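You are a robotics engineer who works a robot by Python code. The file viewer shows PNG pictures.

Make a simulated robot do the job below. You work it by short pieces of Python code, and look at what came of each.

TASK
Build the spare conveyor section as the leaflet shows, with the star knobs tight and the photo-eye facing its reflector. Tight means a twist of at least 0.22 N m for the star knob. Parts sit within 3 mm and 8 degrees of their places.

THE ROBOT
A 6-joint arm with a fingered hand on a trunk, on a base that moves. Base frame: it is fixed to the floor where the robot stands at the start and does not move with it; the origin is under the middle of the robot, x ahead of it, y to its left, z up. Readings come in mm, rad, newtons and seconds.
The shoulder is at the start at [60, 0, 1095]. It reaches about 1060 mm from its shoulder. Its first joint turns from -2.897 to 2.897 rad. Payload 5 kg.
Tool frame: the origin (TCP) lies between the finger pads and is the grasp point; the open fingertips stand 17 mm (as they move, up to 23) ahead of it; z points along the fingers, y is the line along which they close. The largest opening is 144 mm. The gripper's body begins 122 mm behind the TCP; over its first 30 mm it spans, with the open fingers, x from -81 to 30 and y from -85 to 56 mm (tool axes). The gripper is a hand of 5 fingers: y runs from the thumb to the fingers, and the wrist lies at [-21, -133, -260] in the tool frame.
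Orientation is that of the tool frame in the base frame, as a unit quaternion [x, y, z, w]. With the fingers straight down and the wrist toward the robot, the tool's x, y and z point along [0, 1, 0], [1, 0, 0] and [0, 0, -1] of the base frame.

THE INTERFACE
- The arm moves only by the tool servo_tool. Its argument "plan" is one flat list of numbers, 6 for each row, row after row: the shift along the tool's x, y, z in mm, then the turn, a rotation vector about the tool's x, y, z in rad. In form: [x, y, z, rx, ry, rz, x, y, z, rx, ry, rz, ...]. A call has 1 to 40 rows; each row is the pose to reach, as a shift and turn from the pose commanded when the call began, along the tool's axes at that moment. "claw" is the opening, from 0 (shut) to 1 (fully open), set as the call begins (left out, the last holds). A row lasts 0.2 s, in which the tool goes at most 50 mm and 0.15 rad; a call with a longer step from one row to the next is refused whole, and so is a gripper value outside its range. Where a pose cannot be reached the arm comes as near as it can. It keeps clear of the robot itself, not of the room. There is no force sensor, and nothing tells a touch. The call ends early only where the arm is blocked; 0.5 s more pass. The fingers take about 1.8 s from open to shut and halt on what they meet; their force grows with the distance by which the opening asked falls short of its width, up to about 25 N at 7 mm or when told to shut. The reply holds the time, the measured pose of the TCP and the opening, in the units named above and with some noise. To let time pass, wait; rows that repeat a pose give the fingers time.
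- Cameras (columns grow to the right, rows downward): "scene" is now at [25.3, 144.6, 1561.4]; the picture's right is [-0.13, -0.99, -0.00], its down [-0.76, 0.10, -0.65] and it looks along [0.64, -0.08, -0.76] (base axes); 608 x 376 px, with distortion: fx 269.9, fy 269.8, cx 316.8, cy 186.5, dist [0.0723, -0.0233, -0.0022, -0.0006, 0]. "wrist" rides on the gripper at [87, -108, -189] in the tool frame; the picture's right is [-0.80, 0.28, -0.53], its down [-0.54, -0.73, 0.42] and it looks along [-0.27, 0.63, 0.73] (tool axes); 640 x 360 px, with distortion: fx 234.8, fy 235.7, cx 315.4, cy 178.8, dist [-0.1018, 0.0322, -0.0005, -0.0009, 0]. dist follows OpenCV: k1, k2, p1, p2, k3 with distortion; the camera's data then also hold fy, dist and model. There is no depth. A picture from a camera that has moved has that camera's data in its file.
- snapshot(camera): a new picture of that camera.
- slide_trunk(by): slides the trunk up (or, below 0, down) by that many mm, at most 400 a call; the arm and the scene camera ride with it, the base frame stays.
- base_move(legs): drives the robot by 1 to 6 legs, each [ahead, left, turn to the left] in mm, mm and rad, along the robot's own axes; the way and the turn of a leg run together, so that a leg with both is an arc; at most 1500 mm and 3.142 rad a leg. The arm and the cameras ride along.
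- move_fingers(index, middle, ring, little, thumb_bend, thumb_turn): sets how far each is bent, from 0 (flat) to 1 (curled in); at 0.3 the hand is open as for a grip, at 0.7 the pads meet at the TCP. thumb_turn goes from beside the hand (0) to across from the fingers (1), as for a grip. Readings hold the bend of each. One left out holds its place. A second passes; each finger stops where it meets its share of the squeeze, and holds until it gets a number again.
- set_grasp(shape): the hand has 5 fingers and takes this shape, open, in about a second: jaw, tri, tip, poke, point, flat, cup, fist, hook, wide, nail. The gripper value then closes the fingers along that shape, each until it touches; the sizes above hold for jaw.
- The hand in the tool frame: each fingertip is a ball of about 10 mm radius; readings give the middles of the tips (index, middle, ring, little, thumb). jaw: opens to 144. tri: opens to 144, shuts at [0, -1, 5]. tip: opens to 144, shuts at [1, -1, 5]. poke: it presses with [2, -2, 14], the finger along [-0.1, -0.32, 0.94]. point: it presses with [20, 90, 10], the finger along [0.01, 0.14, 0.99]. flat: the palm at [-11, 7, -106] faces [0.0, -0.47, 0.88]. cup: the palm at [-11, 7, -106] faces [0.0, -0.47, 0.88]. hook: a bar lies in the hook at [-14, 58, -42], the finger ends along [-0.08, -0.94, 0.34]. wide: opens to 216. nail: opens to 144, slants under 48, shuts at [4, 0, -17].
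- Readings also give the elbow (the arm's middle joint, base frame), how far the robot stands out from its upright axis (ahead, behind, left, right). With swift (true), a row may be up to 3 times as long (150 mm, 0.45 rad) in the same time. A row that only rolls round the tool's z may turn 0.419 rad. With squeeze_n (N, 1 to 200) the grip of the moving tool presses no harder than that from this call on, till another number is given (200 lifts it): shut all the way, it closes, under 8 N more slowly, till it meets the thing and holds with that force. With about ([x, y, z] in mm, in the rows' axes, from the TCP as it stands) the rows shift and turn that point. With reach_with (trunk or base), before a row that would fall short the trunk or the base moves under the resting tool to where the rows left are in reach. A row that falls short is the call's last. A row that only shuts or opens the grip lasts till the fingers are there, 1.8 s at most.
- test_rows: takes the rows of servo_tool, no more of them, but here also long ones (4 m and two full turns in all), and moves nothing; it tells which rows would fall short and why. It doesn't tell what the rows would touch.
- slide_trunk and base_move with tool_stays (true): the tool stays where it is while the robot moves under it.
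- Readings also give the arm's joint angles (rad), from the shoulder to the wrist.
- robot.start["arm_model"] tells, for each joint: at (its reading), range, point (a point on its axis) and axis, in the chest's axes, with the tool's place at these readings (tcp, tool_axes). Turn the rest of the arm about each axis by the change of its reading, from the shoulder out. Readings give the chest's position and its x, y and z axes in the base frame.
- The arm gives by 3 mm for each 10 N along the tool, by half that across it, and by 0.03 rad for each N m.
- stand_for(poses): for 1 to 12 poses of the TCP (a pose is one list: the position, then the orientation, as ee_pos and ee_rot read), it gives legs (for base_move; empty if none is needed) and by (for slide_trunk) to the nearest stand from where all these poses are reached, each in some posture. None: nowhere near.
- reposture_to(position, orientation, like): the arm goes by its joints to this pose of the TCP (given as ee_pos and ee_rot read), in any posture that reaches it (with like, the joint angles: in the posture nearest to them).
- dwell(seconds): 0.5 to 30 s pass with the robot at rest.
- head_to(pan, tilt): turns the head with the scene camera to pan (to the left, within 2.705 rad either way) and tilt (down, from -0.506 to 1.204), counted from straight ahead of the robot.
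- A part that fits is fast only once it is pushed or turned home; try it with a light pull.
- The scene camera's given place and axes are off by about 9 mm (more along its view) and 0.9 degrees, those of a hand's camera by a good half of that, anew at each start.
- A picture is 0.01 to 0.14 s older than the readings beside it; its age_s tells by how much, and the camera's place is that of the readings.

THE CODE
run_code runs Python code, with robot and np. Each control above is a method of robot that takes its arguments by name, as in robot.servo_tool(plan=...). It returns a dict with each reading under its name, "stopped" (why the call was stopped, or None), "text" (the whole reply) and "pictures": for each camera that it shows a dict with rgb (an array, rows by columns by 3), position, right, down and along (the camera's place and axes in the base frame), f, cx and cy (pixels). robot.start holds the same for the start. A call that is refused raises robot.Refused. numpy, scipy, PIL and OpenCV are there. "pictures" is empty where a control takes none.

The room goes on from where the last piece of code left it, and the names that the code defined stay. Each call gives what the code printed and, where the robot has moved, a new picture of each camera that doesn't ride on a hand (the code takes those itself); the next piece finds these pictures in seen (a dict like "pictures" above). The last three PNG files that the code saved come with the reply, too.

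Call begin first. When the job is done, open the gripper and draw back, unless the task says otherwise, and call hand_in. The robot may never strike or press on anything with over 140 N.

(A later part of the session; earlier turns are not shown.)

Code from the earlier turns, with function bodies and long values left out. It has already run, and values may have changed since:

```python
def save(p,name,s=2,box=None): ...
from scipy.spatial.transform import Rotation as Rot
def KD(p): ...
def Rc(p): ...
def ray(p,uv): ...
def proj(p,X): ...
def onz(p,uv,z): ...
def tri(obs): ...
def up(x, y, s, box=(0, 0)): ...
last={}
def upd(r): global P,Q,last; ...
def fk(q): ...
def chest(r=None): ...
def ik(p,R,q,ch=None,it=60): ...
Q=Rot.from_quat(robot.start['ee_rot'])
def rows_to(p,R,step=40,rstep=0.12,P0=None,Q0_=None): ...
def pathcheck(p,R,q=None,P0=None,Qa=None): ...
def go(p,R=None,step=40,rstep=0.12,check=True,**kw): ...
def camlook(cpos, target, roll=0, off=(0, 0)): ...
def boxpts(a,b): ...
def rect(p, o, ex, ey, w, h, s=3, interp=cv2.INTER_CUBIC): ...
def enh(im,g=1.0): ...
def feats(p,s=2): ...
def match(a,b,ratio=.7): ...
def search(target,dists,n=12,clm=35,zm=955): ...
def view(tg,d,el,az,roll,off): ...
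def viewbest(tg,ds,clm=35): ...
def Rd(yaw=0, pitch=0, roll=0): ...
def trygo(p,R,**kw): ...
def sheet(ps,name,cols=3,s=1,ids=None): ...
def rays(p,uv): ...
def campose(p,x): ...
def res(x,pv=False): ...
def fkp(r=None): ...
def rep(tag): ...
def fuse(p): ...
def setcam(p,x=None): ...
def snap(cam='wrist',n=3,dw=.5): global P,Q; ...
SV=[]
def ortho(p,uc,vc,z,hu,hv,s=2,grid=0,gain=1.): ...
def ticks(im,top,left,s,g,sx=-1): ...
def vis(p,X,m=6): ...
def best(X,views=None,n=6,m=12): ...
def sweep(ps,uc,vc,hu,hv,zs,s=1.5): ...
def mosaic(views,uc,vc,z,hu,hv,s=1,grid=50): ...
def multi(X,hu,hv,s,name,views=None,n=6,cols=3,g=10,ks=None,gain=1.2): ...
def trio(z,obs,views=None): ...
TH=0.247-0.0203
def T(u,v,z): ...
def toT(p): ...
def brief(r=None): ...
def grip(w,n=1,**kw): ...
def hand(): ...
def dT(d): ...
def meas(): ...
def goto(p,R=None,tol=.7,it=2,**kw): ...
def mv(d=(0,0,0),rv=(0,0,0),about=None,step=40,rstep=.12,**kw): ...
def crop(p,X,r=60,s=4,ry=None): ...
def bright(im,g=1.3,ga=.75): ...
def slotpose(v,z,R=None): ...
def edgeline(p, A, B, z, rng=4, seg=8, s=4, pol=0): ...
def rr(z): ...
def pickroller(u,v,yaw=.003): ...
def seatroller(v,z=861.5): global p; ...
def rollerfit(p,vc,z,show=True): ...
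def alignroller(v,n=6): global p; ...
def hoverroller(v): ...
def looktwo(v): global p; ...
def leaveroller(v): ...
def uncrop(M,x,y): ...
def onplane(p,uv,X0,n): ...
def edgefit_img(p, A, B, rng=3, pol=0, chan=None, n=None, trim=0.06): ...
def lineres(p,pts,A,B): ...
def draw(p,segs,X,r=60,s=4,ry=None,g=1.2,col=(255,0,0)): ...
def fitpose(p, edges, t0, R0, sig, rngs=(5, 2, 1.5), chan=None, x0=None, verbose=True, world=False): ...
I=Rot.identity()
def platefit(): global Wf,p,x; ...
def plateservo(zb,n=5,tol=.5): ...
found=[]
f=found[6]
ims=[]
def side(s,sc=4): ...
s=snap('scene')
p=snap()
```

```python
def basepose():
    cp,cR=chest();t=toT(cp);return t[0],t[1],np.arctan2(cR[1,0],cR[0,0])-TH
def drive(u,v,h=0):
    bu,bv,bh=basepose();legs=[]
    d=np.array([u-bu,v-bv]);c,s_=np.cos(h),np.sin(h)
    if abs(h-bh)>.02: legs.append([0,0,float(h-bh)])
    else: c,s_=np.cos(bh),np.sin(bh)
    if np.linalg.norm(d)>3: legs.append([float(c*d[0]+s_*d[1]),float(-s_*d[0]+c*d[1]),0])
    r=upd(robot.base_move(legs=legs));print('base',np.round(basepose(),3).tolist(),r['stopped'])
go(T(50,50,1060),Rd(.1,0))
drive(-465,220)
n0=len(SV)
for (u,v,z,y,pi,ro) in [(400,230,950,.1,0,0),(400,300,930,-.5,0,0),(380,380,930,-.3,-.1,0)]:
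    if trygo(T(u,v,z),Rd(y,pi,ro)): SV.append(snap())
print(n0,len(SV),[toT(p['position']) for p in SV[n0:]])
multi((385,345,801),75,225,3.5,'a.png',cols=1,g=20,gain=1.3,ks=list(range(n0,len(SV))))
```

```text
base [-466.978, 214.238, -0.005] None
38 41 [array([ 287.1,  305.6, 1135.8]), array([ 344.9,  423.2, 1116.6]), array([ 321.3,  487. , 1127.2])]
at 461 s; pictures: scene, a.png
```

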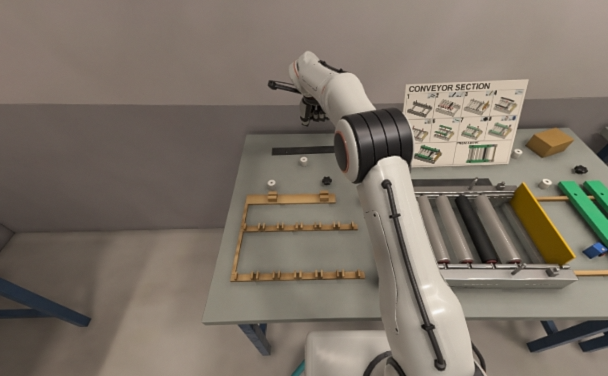

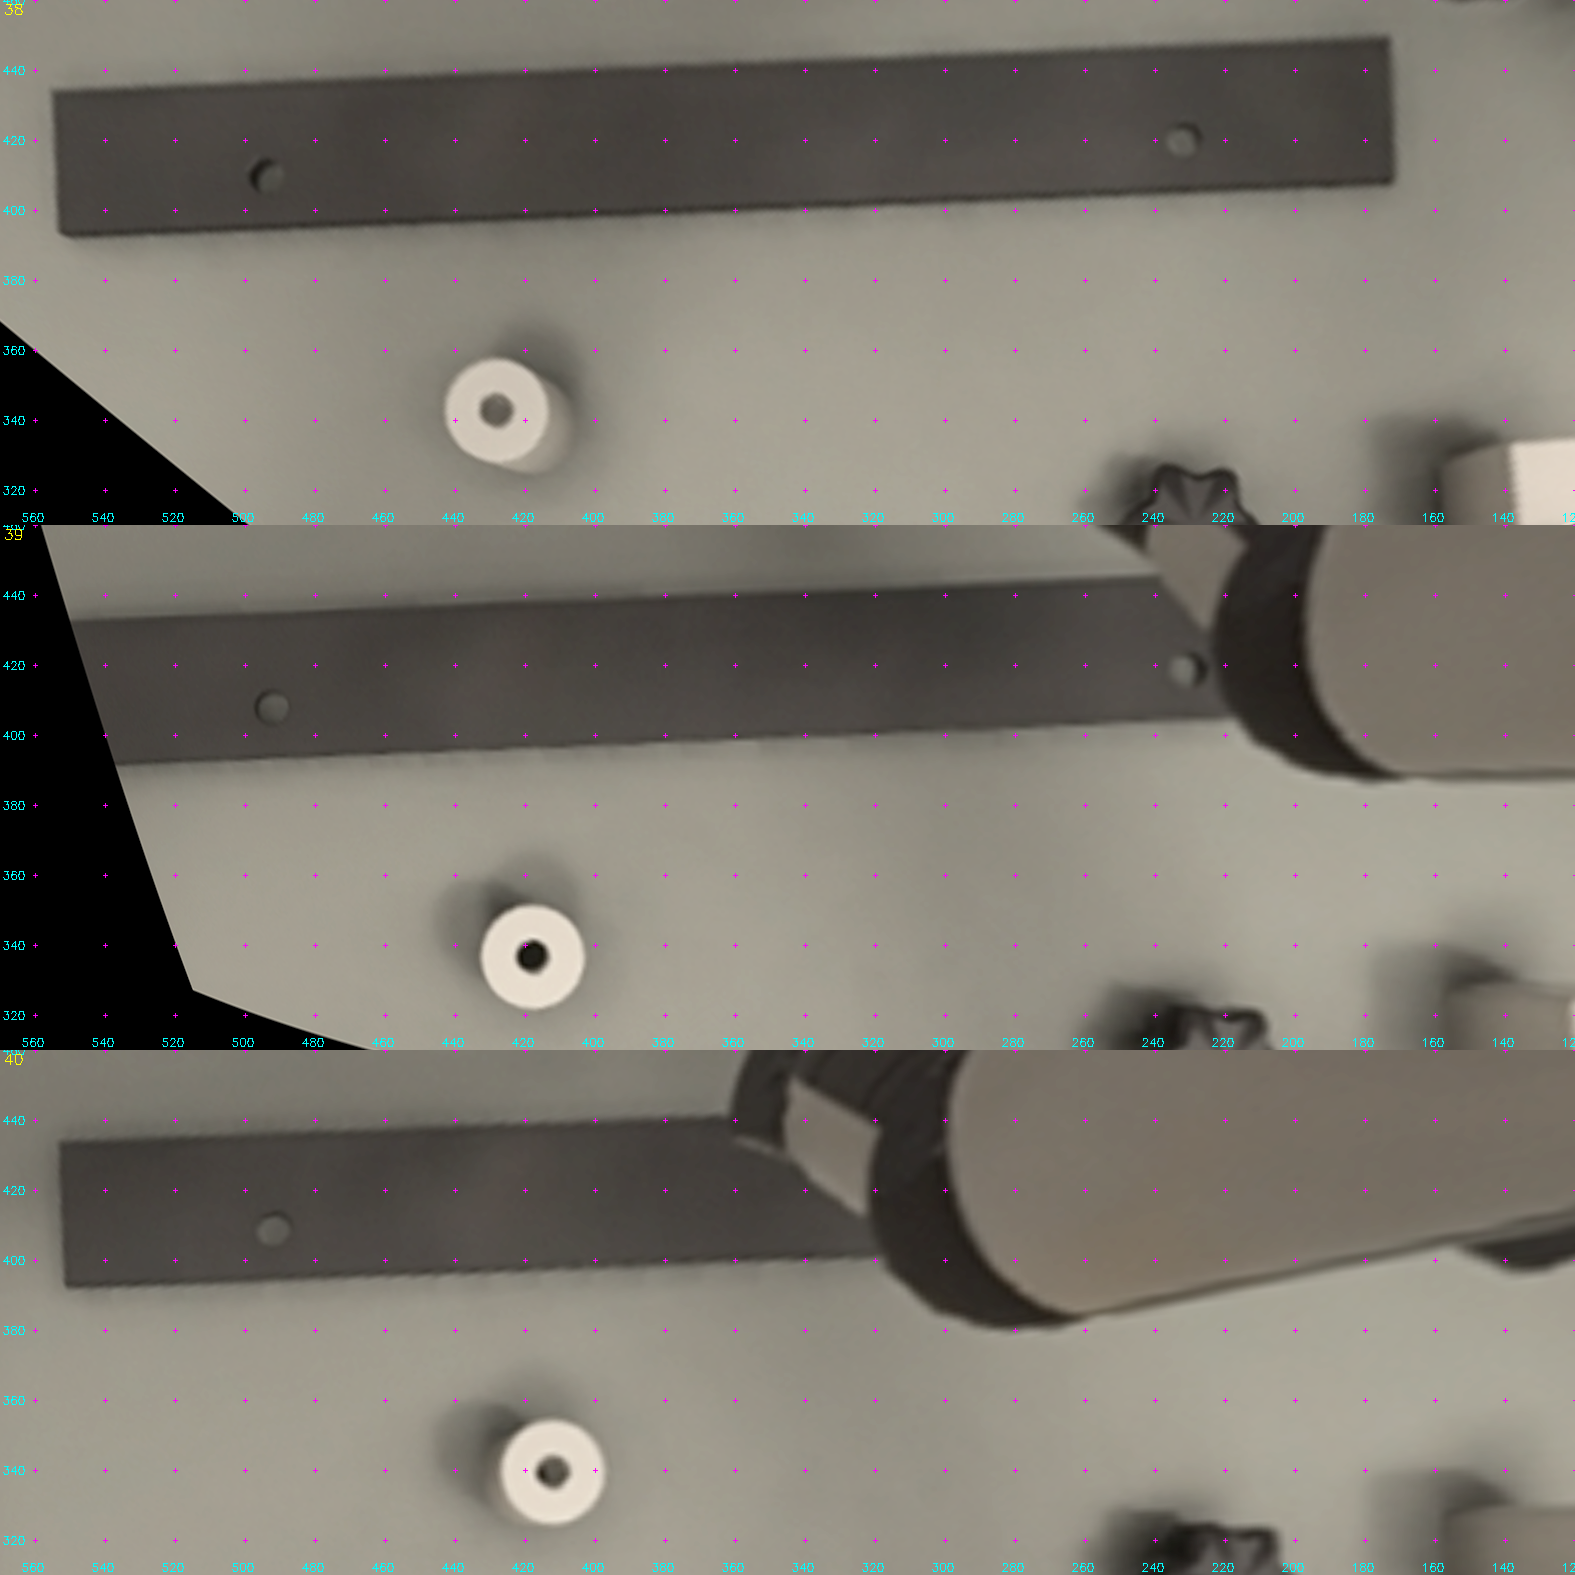

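```python
print(trio(801,[(38,342.8,428.2),(39,336.7,418),(40,339.5,412)]),trio(801,[(38,409.8,493.7),(39,408,492.3),(40,409,492)]))
upd(robot.set_grasp(shape='nail'));grip(48);hand()
RN=Rd(.04)
cB=T(421,362.2,0)
def nailpose(c,z,R): 
    o=R.apply([2.3,-1.1,0]);return np.array([c[0]-o[0],c[1]-o[1],z])
go(nailpose(cB,850,RN),RN)
goto(nailpose(cB,803,RN),RN,step=15);brief()
zc=P[2]
for k in range(5):
    mv((0,0,-2.5));meas();zc-=2.5;print(round(zc,1),toT(P),last['fingertips'][0],last['fingertips'][4],last['width'])
    if P[2]-zc>1.8: break
p=snap();save(bright(crop(p,P,110,5,70)[0]),'a.png',1)
```

```text
(array([337.9, 418.3, 828.5]), [0.4, 0.5, 0.1]) (array([407.9, 491.7, 804.7]), [0.5, 0.6, 0.3])
nail 47.6 [0.68, 0.93, 0.95, 0.96, 0.46, 1.0] [[2.4, 33.1, -15.7], [-12.3, -4.9, -68.1], [-36.6, -9.4, -79.0], [-51.3, -10.8, -88.3], [1.4, -34.8, -15.1]]
t 468.6 T [423.1 359.7 803. ] w 45.4 q [-0.18, 1.06, 0.0, 1.02, -0.33, 0.48, 0.18] 
800.5 [423.3 360.4 800.8] [1.7, 34.1, -16.7] [2.3, -34.6, -18.1] 45.4
798.0 [423.  360.5 797.9] [1.7, 34.1, -16.7] [2.3, -34.6, -18.1] 45.4
795.5 [422.8 360.5 796.1] [1.7, 34.1, -16.7] [2.3, -34.6, -18.1] 45.4
793.0 [423.9 359.6 795.3] [1.7, 34.1, -16.7] [2.3, -34.6, -18.1] 45.4
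at 473 s; pictures: scene, a.png
```

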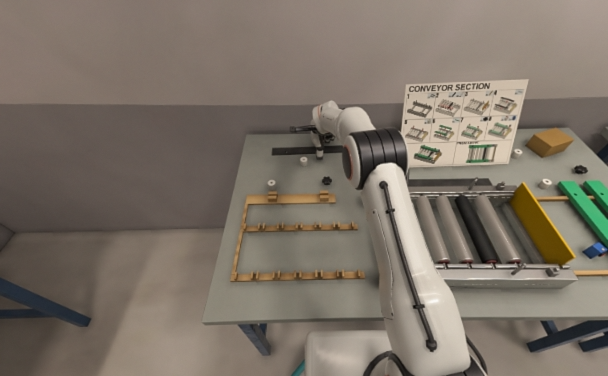

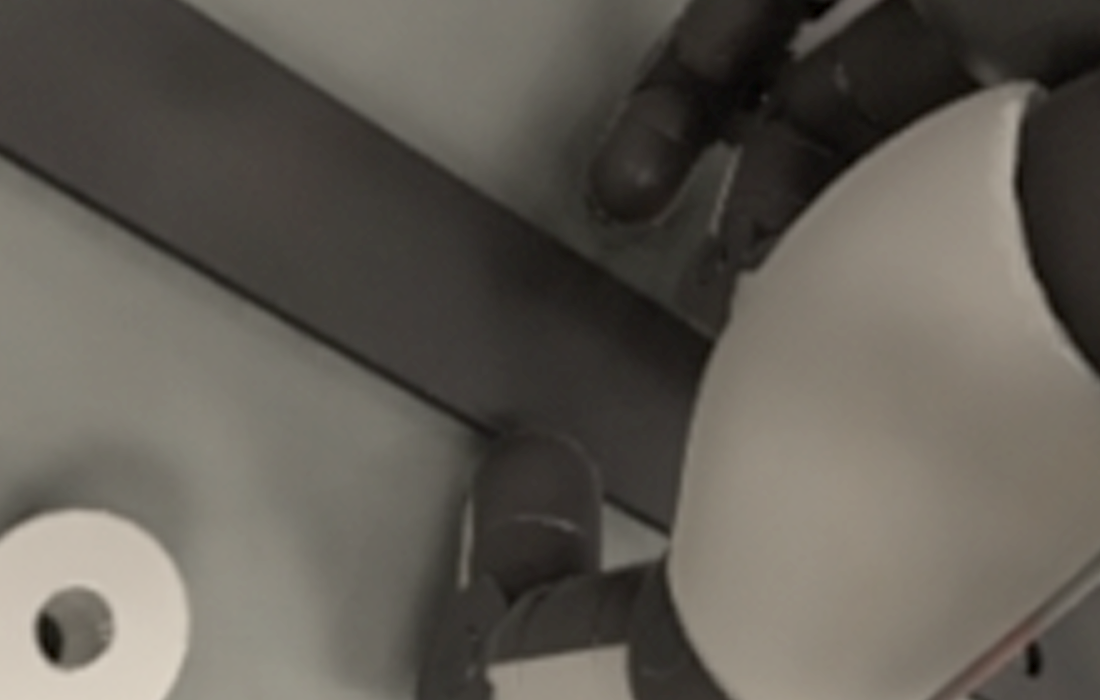

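```python
mv((-1,0,1.2))
grip(0,squeeze_n=5);p1=snap();brief();hand()
mv((0,0,8),step=8);p2=snap();brief();hand()
sheet([bright(crop(pp,pp['P'],170,3,100)[0]) for pp in (p1,p2)],'a.png',2,.85)
```

```text
t 475.4 T [423.  359.6 794.7] w 33.7 q [-0.18, 1.07, 0.0, 1.02, -0.33, 0.47, 0.19] 
nail 33.7 [0.71, 0.99, 1.0, 1.0, 0.48, 1.0] [[2.4, 26.0, -16.3], [-12.5, -4.9, -79.1], [-35.0, -8.5, -90.0], [-51.3, -9.5, -97.7], [2.5, -28.7, -17.7]]
t 476.6 T [422.6 360.9 803.2] w 26.6 q [-0.18, 1.06, 0.0, 1.03, -0.33, 0.48, 0.18] 
nail 26.6 [0.72, 0.96, 0.98, 0.99, 0.48, 1.0] [[3.7, 22.3, -15.8], [-12.6, -4.5, -73.1], [-35.1, -10.7, -84.5], [-51.1, -10.3, -93.1], [3.3, -24.4, -18.3]]
at 477 s; pictures: scene, a.png
```

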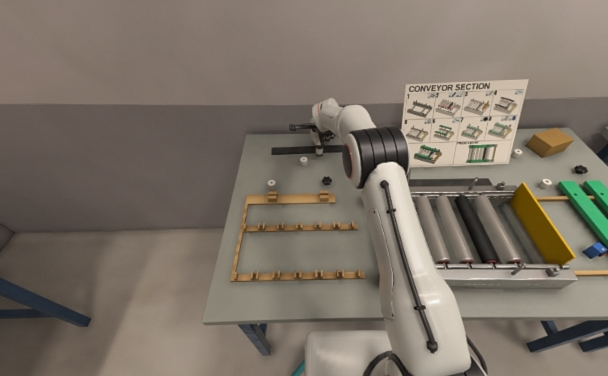

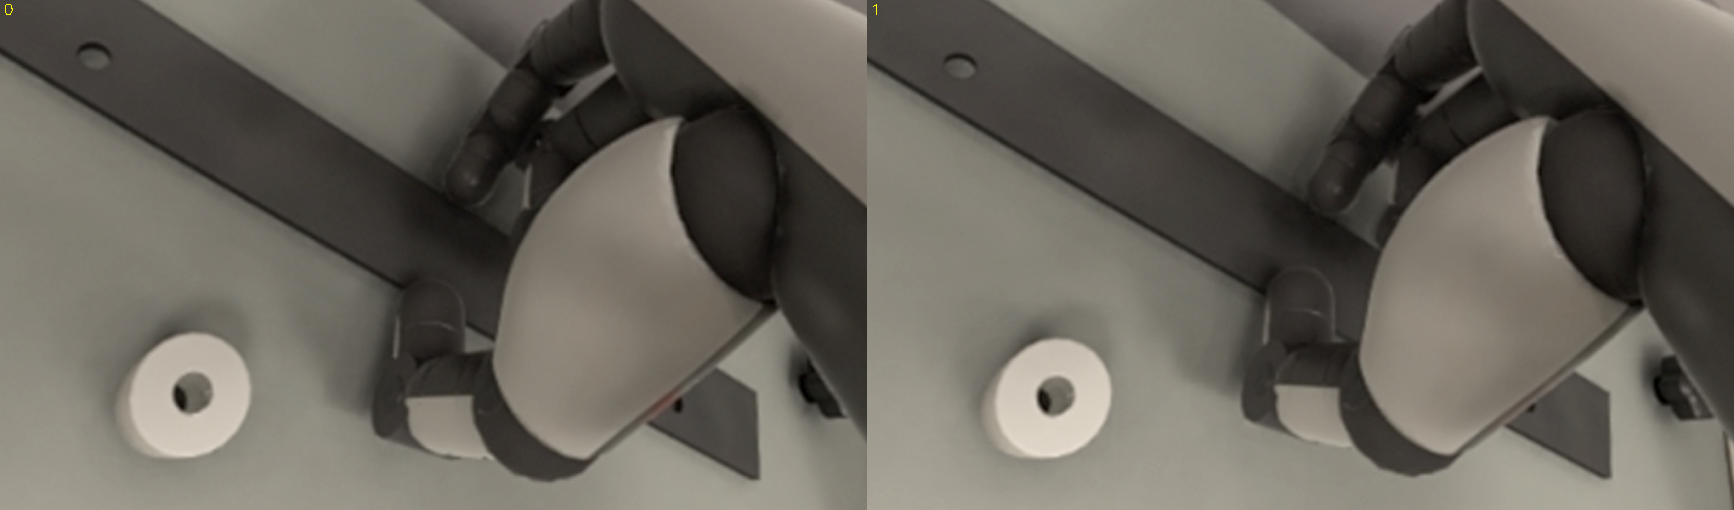

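```python
upd(robot.dwell(seconds=1.5));p3=snap();brief();hand()
sheet([ortho(pp,420,365,804,40,205,4,20,1.3) for pp in (p,p1,p3)],'a.png',1)
```

```text
t 479.4 T [422.6 360.8 803.2] w 0.1 q [-0.18, 1.06, 0.0, 1.03, -0.33, 0.48, 0.18] 
nail 0.1 [0.75, 1.0, 1.0, 1.0, 0.57, 1.0] [[5.0, 5.5, -16.0], [-11.8, -3.4, -81.0], [-34.6, -6.8, -90.6], [-52.2, -8.2, -98.1], [2.6, -10.9, -17.9]]
at 479 s; pictures: scene, a.png
```

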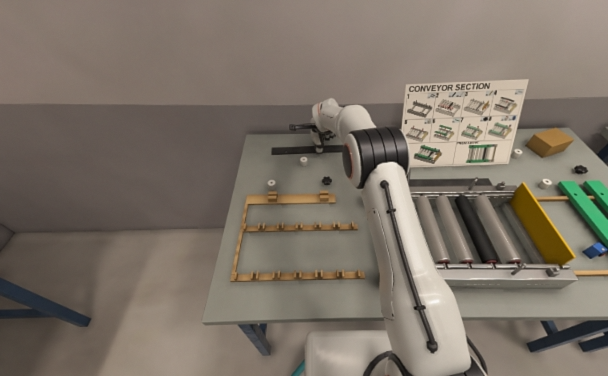

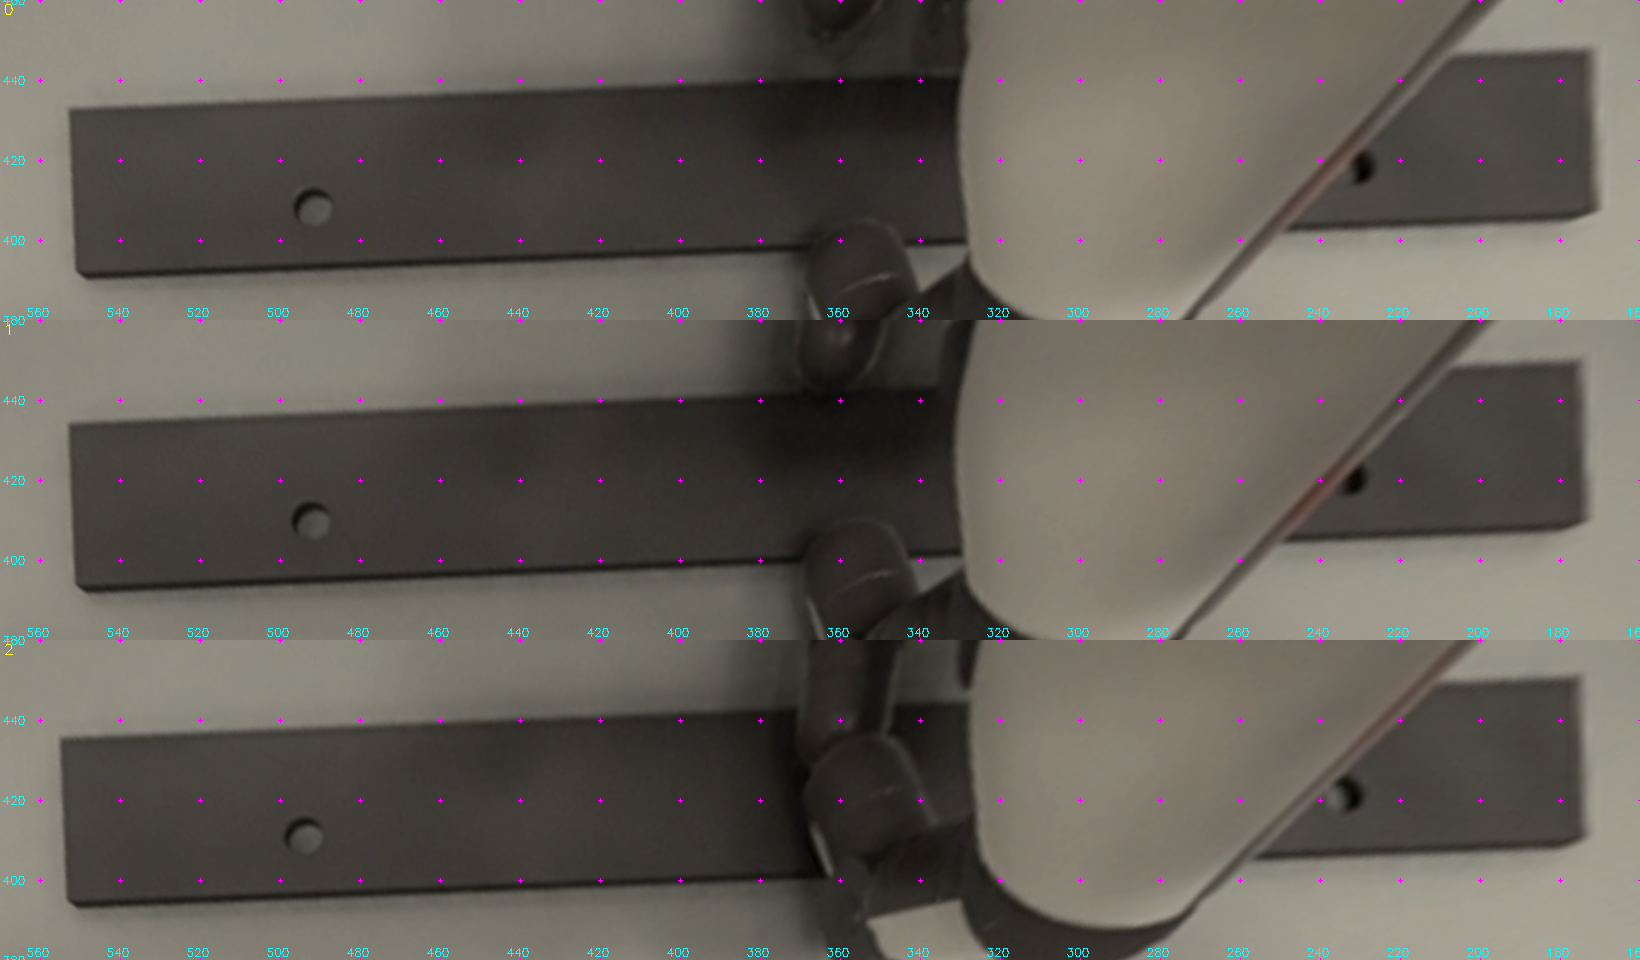

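```python
grip(48,squeeze_n=200);hand()
cB=T(423,363.5,0)
goto(nailpose(cB,801,RN),RN)
mv((0,0,794.3-P[2]),step=3);meas();brief()
for f in (5,5,8,12,18):
    grip(0,n=4,squeeze_n=f);meas();print(f,toT(P),last['width'],last['fingertips'][0],last['fingertips'][4])
    if last['width']<29: break
p1=snap();save(bright(crop(p1,P,110,5,70)[0]),'a.png',1)
```

```text
nail 44.8 [0.67, 0.93, 0.95, 0.96, 0.48, 1.0] [[2.0, 33.4, -15.6], [-12.1, -5.2, -67.1], [-35.8, -9.3, -78.8], [-51.2, -11.7, -87.3], [1.9, -34.3, -17.2]]
t 485.3 T [424.5 360.  794.8] w 44.7 q [-0.18, 1.08, 0.0, 1.0, -0.32, 0.48, 0.16] 
5 [424.2 359.9 794.2] 34.6 [2.6, 26.5, -15.8] [2.5, -29.5, -17.9]
5 [424.3 359.9 794.2] 34.6 [2.6, 26.5, -15.8] [2.5, -29.5, -17.9]
8 [424.2 359.8 794.3] 34.0 [2.6, 26.5, -15.8] [2.7, -29.6, -17.5]
12 [424.3 360.1 794.8] 33.5 [2.6, 26.5, -15.8] [1.5, -29.6, -18.3]
18 [424.3 360.1 794.9] 33.1 [2.6, 26.5, -15.8] [2.3, -28.9, -18.3]
at 494 s; pictures: scene, a.png
```

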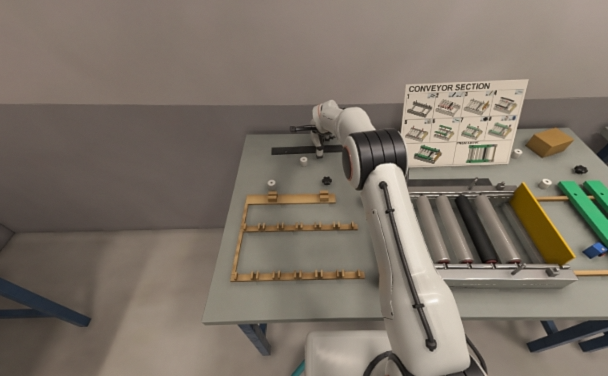

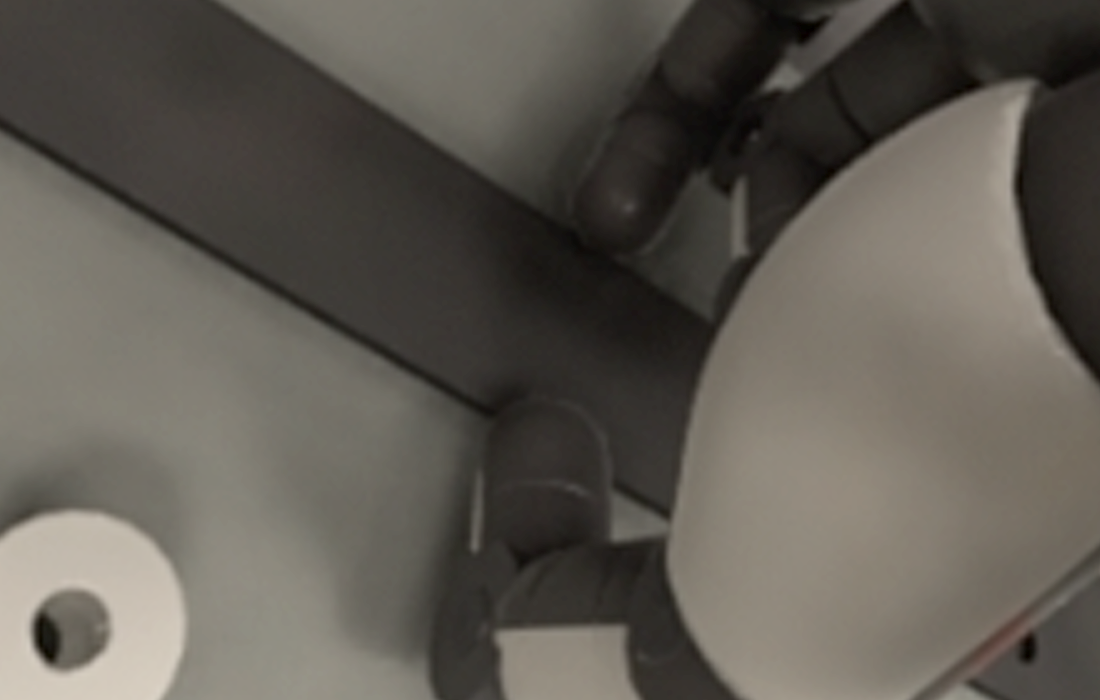

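```python
grip(0,n=3,squeeze_n=25);meas();print(toT(P),last['width'])
mv((0,0,7),step=1.5);p2=snap();brief();hand()
sheet([ortho(pp,420,365,z,40,205,4,20,1.3) for pp,z in ((p1,804),(p2,804))],'a.png',1)
```

```text
[424.4 360.2 795.2] 32.2
t 496.8 T [424.3 360.9 800.3] w 32.0 q [-0.18, 1.07, 0.0, 1.01, -0.32, 0.48, 0.16] 
nail 32.0 [0.71, 1.0, 1.0, 1.0, 0.48, 1.0] [[2.6, 26.5, -15.8], [-12.7, -3.6, -83.2], [-36.0, -6.4, -92.5], [-53.0, -7.1, -100.0], [2.6, -28.9, -17.4]]
at 497 s; pictures: scene, a.png
```

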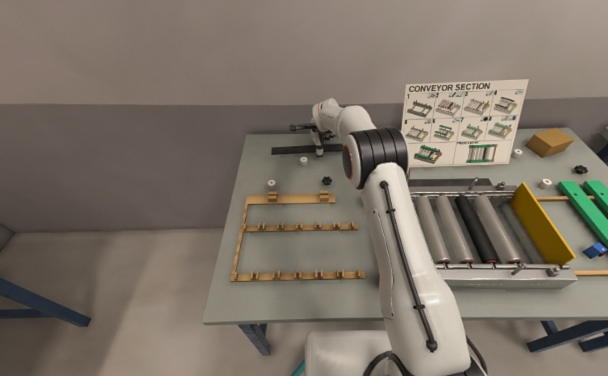

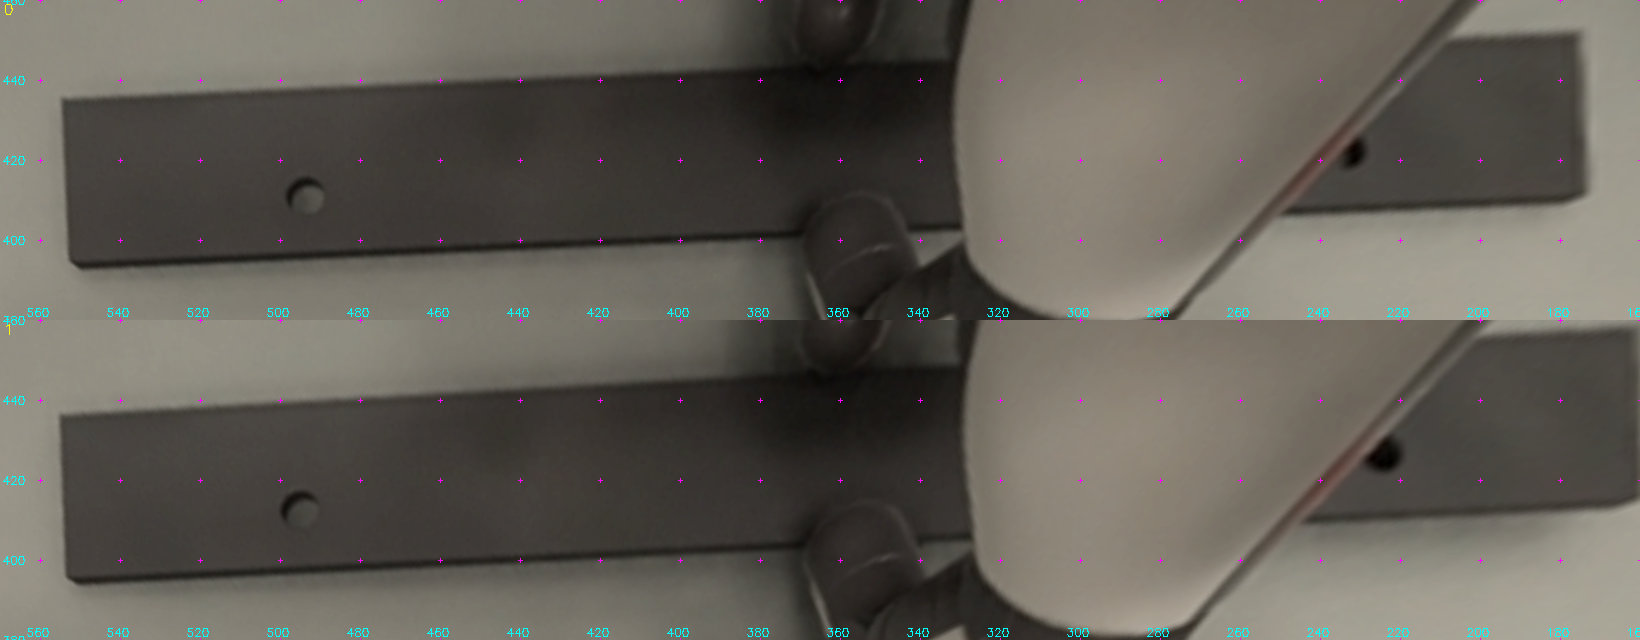

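```python
SL=190.3;SW=20.5
SE=[([186,SW,0],[45,SW,0]),([184,-SW,3],[20,-SW,3]),([SL,17,0],[SL,-17,0]),([-SL,17,0],[-SL,-17,0]),([-186,SW,0],[-168,SW,0]),([-182,-SW,3],[-135,-SW,3])]
ts0=np.array([3.,-1,-9.]);xs=np.zeros(6)
def stripfit(pp=None,rngs=(8,4,1.5),sig=[3,1,1,.05,.2,.2]):
    global xs,Ws,p
    p=pp or snap()
    xs,Ws=fitpose(p,SE,ts0,I,sig,rngs,x0=xs)
    o=toT(Ws([[SL,0,0],[-SL,0,0],[0,0,0]]));print('  ends',o.ravel(),last['width']);return o
stripfit(p1);stripfit(p2)
for k in range(3):
    mv((0,0,6),step=2);o=stripfit()
save(draw(p,[(Ws(e[0]),Ws(e[1])) for e in SE],Ws([40,0,0]),230,3,150),'a.png',1)
```

```text
fit [ 0.4 -0.2 -0.2] [-16.9   6.   -2.4] rms [0.04, 0.03, 0.11, 0.12, 0.02, 0.02] bias [-0.03, 0.02, 0.0, 0.0, 0.08, -0.04]
  ends [414.4 553.6 804.5 431.5 173.4 803.8 422.9 363.5 804.1] 32.0
fit [ 0.4 -0.3  0.4] [-17.3 -21.    3.6] rms [0.05, 0.04, 0.11, 0.14, 0.02, 0.05] bias [-0.02, 0.02, -0.02, 0.07, 0.12, -0.07]
  ends [415.6 554.4 804.2 430.1 174.2 813.5 422.8 364.3 808.8] 32.0
fit [ 0.5 -0.3  0.6] [-18.5 -52.    4.8] rms [0.05, 0.05, 0.12, 0.12, 0.53, 0.08] bias [-0.01, 0.01, -0.01, 0.04, 0.03, -0.03]
  ends [416.1 554.5 804.8 429.9 174.7 825.8 423.  364.6 815.3] 32.0
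fit [0.8 0.3 0.9] [-20.  -86.9  12.1] rms [0.04, 0.07, 0.13, 0.18, 0.21, 0.03] bias [-0.02, 0.01, -0.0, -0.01, 0.19, -0.05]
  ends [418.  554.4 805.1 428.8 175.5 839.3 423.4 365.  822.2] 31.6
fit [1.  0.3 1.2] [ -23.4 -117.4   13.4] rms [0.04, 0.06, 0.15, 0.2, 0.04, 0.03] bias [0.0, 0.0, -0.04, -0.0, 0.09, -0.02]
  ends [418.3 554.  804.  428.5 176.4 850.1 423.4 365.2 827.1] 31.5
at 501 s; pictures: scene, a.png
```

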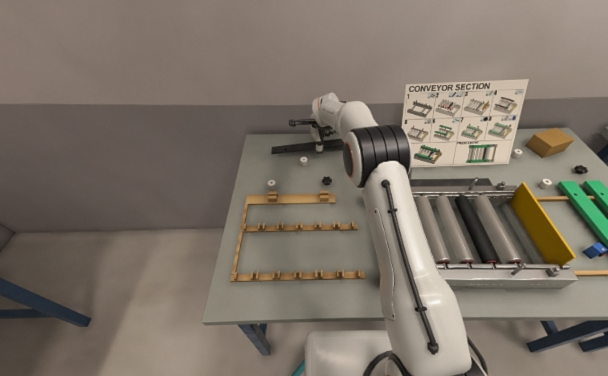

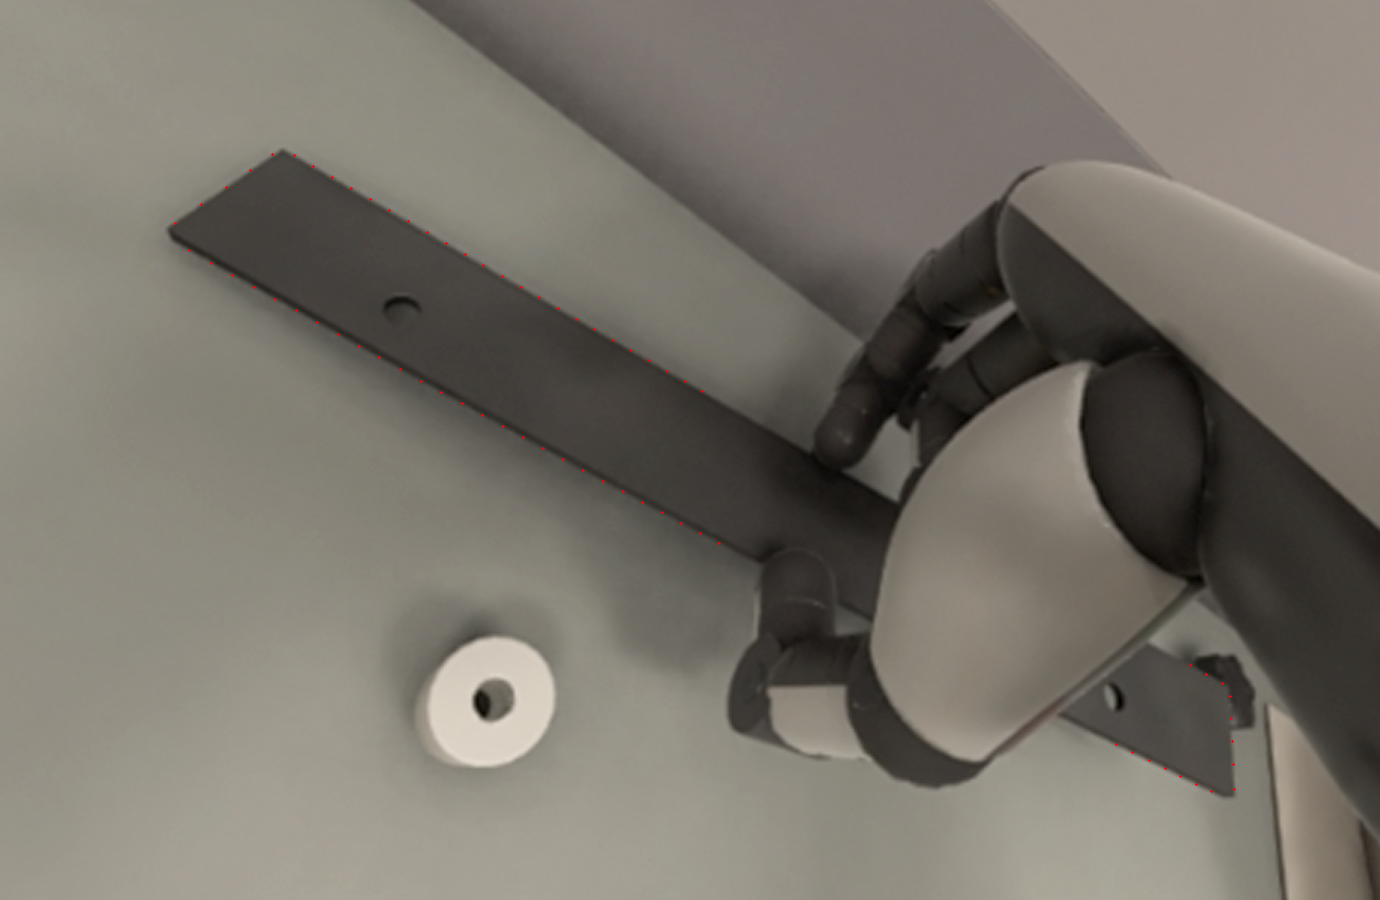

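```python
upd(robot.dwell(seconds=1));o=stripfit()
mv((0,0,795.5-P[2]),step=8);xs[4]=0;o=stripfit();brief()
```

```text
fit [1.  0.3 1.2] [ -23.3 -117.3   13.3] rms [0.04, 0.06, 0.15, 0.2, 0.05, 0.03] bias [-0.01, 0.01, -0.01, 0.0, 0.1, -0.04]
  ends [418.3 554.  804.1 428.5 176.3 850.1 423.4 365.2 827.1] 31.5
fit [-0.2  0.1  0.7] [-16.9   4.8 -13. ] rms [0.05, 0.04, 0.09, 0.15, 0.02, 0.03] bias [-0.02, 0.01, -0.02, 0.04, 0.13, -0.07]
  ends [412.3 554.3 805.  433.  174.2 804.3 422.6 364.3 804.7] 31.5
t 504.4 T [423.6 361.5 796.3] w 31.5 q [-0.18, 1.08, 0.0, 1.01, -0.32, 0.48, 0.16]
at 504 s; pictures: scene
```

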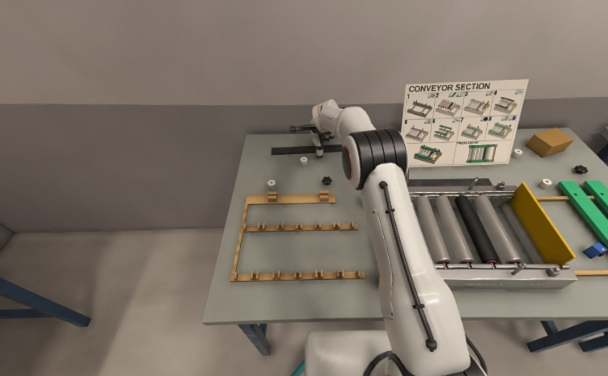

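```python
grip(46,squeeze_n=25)
mv((0,0,4));mv((0,-3,0));meas()
mv((0,0,793.8-P[2]),step=3);meas();brief()
grip(0,n=3,squeeze_n=25);xs[:]=0;xs[0]=3;o=stripfit(sig=[6,1,1,.05,.2,.2]);hand()
for b in (.88,.84,.81):
    upd(robot.move_fingers(ring=b));hand()
o=stripfit(sig=[6,1,1,.05,.2,.2])
save(bright(crop(p,P,110,5,70)[0]),'a.png',1)
```

```text
t 509.2 T [425.4 358.6 794.8] w 44.1 q [-0.17, 1.08, 0.0, 1.0, -0.32, 0.48, 0.16] 
fit [ 3.3 -0.5  0.2] [-17.7   6.4 -16.2] rms [0.05, 0.03, 0.11, 0.07, 0.01, 0.03] bias [-0.02, 0.02, -0.01, -0.01, 0.07, -0.05]
  ends [412.7 554.5 804.3 434.5 174.5 803.3 423.6 364.5 803.8] 33.3
nail 33.3 [0.71, 0.97, 0.99, 0.99, 0.48, 1.0] [[2.8, 26.3, -15.4], [-12.2, -4.6, -76.0], [-34.8, -9.1, -86.3], [-52.6, -9.7, -93.9], [2.6, -30.2, -18.6]]
fingers 40.5 [0.71, 0.98, 0.94, 1.0, 0.48, 1.0] [[2.8, 26.3, -15.4], [-12.4, -4.5, -77.2], [-35.3, -14.6, -76.9], [-52.0, -9.8, -96.2], [2.7, -28.7, -17.0]]
fingers 40.5 [0.71, 0.98, 0.91, 1.0, 0.48, 1.0] [[2.8, 26.3, -15.4], [-12.4, -4.5, -77.2], [-34.5, -16.9, -66.0], [-51.1, -9.9, -96.2], [2.7, -28.7, -17.0]]
fingers 40.5 [0.71, 0.98, 0.87, 1.0, 0.48, 1.0] [[2.8, 26.3, -15.4], [-12.4, -4.5, -77.2], [-35.2, -17.5, -53.9], [-51.1, -9.9, -96.2], [2.7, -28.7, -17.0]]
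fit [ 3.5 -0.4  0.3] [-15.9   7.4 -16.8] rms [0.05, 0.03, 0.1, 0.13, 0.02, 0.03] bias [-0.01, 0.02, -0.02, -0.06, 0.09, -0.05]
  ends [411.9 554.3 804.6 434.2 174.3 803.2 423.1 364.3 803.9] 40.5
at 514 s; pictures: scene, a.png
```

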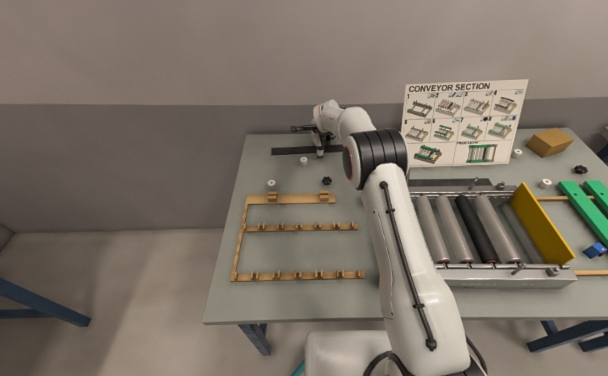

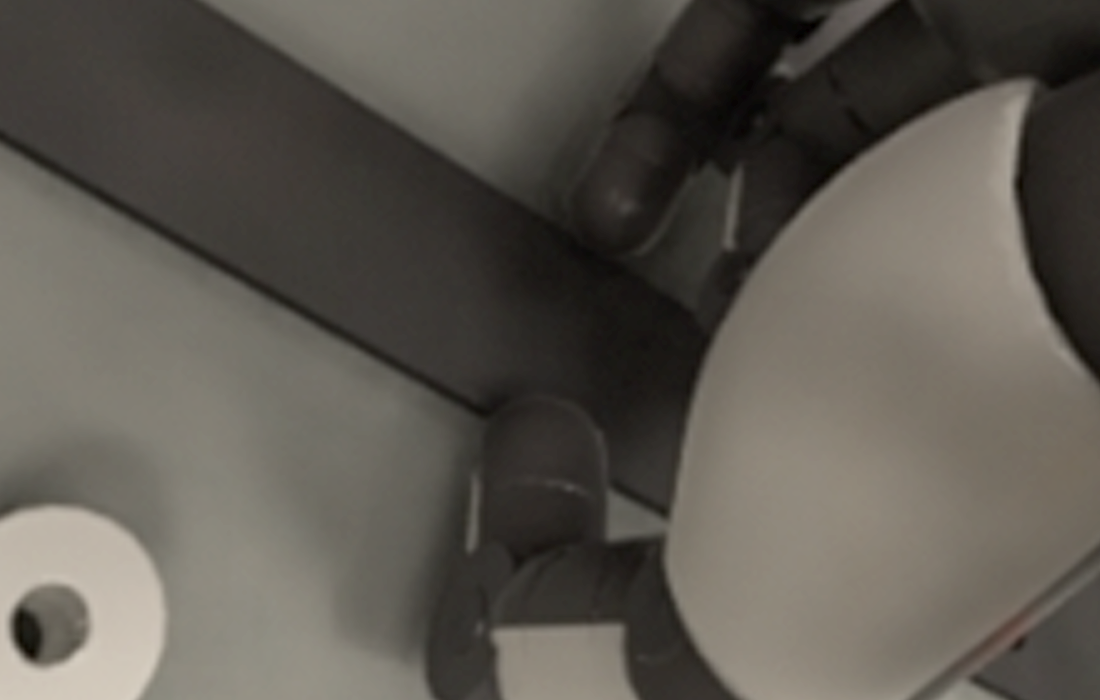

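```python
b=.81
for k in range(8):
    z=last['fingertips'][2][2]
    if z>-25: break
    b-=float(np.clip((-22-z)/400*.8,.005,.035))
    upd(robot.move_fingers(ring=b));print(round(b,3),last['bend'],last['fingertips'][2])
o=stripfit(sig=[6,1,1,.05,.2,.2])
for k in range(2):
    mv((0,0,5),step=2);o=stripfit(sig=[6,1,1,.05,.2,.2])
hand()
```

```text
0.775 [0.71, 0.98, 0.83, 1.0, 0.48, 1.0] [-35.0, -16.4, -40.9]
0.74 [0.71, 0.98, 0.8, 1.0, 0.48, 1.0] [-36.1, -12.8, -30.2]
0.724 [0.71, 0.98, 0.77, 1.0, 0.48, 1.0] [-36.2, -6.3, -19.3]
fit [ 3.5 -0.4  0.3] [-16.    7.5 -16.7] rms [0.05, 0.03, 0.1, 0.13, 0.01, 0.02] bias [-0.02, 0.02, -0.01, -0.03, 0.1, -0.05]
  ends [411.9 554.2 804.5 434.3 174.3 803.3 423.1 364.2 803.9] 40.5
fit [ 3.5 -0.5  0.8] [-15.6  -3.8 -15.4] rms [0.05, 0.03, 0.12, 0.12, 0.02, 0.03] bias [-0.01, 0.01, 0.0, -0.02, 0.1, -0.06]
  ends [410.1 554.3 805.  432.1 174.4 808.3 421.1 364.3 806.7] 40.2
fit [ 3.5 -0.5  0.8] [-17.4  -4.  -15.7] rms [0.05, 0.03, 0.12, 0.12, 0.01, 0.04] bias [-0.01, 0.01, -0.01, -0.01, 0.11, -0.07]
  ends [410.8 554.3 811.1 432.8 174.4 814.5 421.8 364.4 812.8] 40.2
fingers 40.2 [0.71, 0.98, 0.77, 1.0, 0.48, 1.0] [[2.8, 25.5, -14.8], [-12.4, -4.5, -77.2], [-36.2, -6.3, -19.3], [-51.1, -9.9, -96.2], [2.7, -28.7, -17.0]]
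at 521 s; pictures: scene
```

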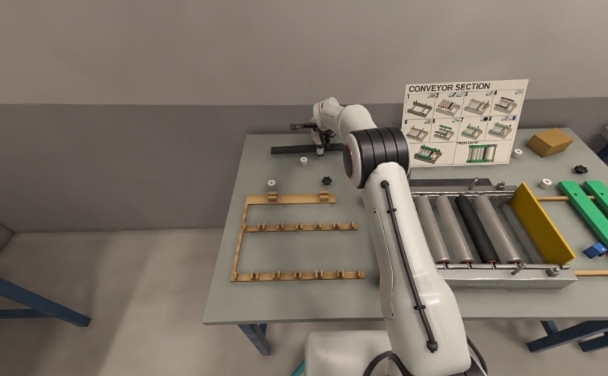

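```python
def chs(u,v,h=0,z=1095): return T(u,v,z),Rot.from_rotvec([0,0,TH+h]).as_matrix()
def simpath(poses,ch,q):
    q=np.array(q,float);worst=0;jump=0
    for (p0,y0),(p1,y1) in zip(poses[:-1],poses[1:]):
        n=int(max(2,abs(y1-y0)/.1,np.linalg.norm(np.array(p1)-p0)/40))
        for t in np.linspace(0,1,n+1)[1:]:
            qn,e=ik(T(*(np.array(p0)+(np.array(p1)-p0)*t)),Rd(y0+(y1-y0)*t),q,ch,it=30);jump=max(jump,np.abs(qn-q).max());q=qn;worst=max(worst,e)
            if e>.01: return q.round(2).tolist(),'fail at',round(y0+(y1-y0)*t,2)
    return q.round(2).tolist(),round(worst,4),round(float(jump),2)
for bu,bv in [(-465,215),(-450,280),(-500,350),(-550,450)]:
  for zc in (1095,1180):
    q0,e=ik(T(250,250,1000),Rd(0),last['joint angles'],chs(bu,bv,0,zc))
    print(bu,bv,zc,simpath([((250,250,1000),0),((100,50,1000),-1.57),((135,0,960),-np.pi),((135,0,870),-np.pi)],chs(bu,bv,0,zc),q0))
```

```text
-465 215 1095 ([0.28, 0.96, 0.0, 1.04, -0.95, 2.2, 2.11], 0.0001, 0.23)
-465 215 1180 ([0.28, 1.08, 0.0, 1.04, -0.84, 2.02, 2.23], 0.0001, 0.34)
-450 280 1095 ([0.37, 0.98, 0.0, 1.0, -1.01, 2.2, 2.01], 0.0001, 0.23)
-450 280 1180 ([0.37, 1.11, 0.0, 0.99, -0.9, 2.03, 2.14], 0.0001, 0.37)
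-500 350 1095 ([0.39, 1.25, 0.0, 0.33, -2.86, 2.86, -1.4], 'fail at', np.float64(-2.93))
-500 350 1180 ([0.42, 1.41, 0.0, 0.19, -1.69, 2.86, 1.19], 'fail at', np.float64(-3.04))
-550 450 1095 ([0.43, 1.14, 0.0, 0.46, -1.35, 2.2, 1.16], 'fail at', np.float64(-2.41))
-550 450 1180 ([0.44, 1.32, 0.0, 0.33, -1.33, 2.22, 1.27], 'fail at', np.float64(-2.51))
at 521 s; pictures: none, as the robot has not moved
```

```python
SG=[6,1,1,.05,.2,.2]
go(T(410,360,850),Q,step=8);o=stripfit(sig=SG)
go(T(300,300,985),Rd(0),step=15,rstep=.04);o=stripfit(sig=SG)
go(T(120,120,985),Rd(-1.57),step=15,rstep=.05);o=stripfit(sig=SG);brief()
```

```text
fit [ 4.1 -0.3  1.1] [-21.2 -10.2 -14. ] rms [0.04, 0.04, 0.13, 0.14, 0.05, 0.03] bias [-0.01, 0.01, -0.02, 0.07, 0.12, -0.07]
  ends [398.1 558.3 854.4 419.  178.3 860.2 408.6 368.3 857.3] 40.2
fit [ 3.2 -0.4  1.1] [ -8.1 -10.  -15.6] rms [0.04, 0.12, 0.08, 0.11, 0.03, 0.21] bias [-0.0, -0.01, -0.01, 0.0, 0.09, -0.02]
  ends [297.  494.3 991.5 300.9 113.7 994.7 298.9 304.  993.1] 40.2
fit [ 3.4 -0.4  1.3] [ -7.1 -15.3 -13.9] rms [0.22, 0.09, 0.05, 0.11, 0.03, 0.03] bias [-0.0, 0.01, 0.01, 0.06, 0.06, -0.05]
  ends [317.2 123.2 989.4 -63.3 117.  995.7 126.9 120.1 992.6] 40.2
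t 533.5 T [120.5 118.8 984.8] w 40.2 q [-0.08, 0.28, 0.0, 1.83, -1.1, 1.4, 1.57]
at 533 s; pictures: scene
```

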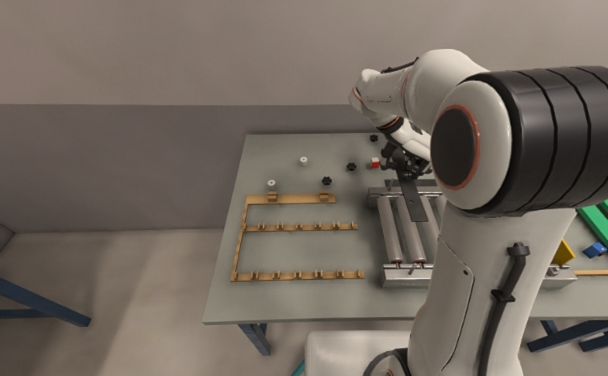

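```python
go(T(135,5,975),Rd(-3.13),step=15,rstep=.05);o=stripfit(sig=SG)
go(T(135,5,935),Rd(-3.155),step=8);o=stripfit(sig=SG);brief()
HY=-6.7
print(toT(Ws([[130,HY,0],[-130,HY,0]])))
segs=[(T(142,v,868),T(142,v,925)) for v in (130,-130)]
save(draw(p,segs+[(Ws(e[0]),Ws(e[1])) for e in SE],Ws([40,0,0]),230,4,150),'a.png',1)
```

```text
fit [-2.3 -2.6 -1.4] [-39.2  16.5 -35.4] rms [0.25, 0.81, 0.44, 0.23, 0.03, 0.1] bias [-0.12, 0.35, 0.0, 0.14, 0.17, 0.0]
  ends [ 146.5 -185.2  988.5  127.7  194.9  981.6  137.1    4.9  985.1] 40.2
fit [-2.2 -2.6 -1.4] [-42.   15.3 -34.8] rms [0.34, 0.76, 0.43, 0.31, 0.03, 0.11] bias [-0.12, 0.26, -0.01, 0.19, 0.2, 0.06]
  ends [ 144.2 -184.8  949.   135.8  195.6  943.2  140.     5.4  946.1] 40.2
t 542.8 T [136.3   6.2 935.7] w 40.2 q [0.26, 0.89, 0.0, 1.0, -1.08, 2.41, 1.96] 
[[ 149.5 -124.4  947.8]
 [ 143.8  135.5  943.8]]
at 543 s; pictures: scene, a.png
```

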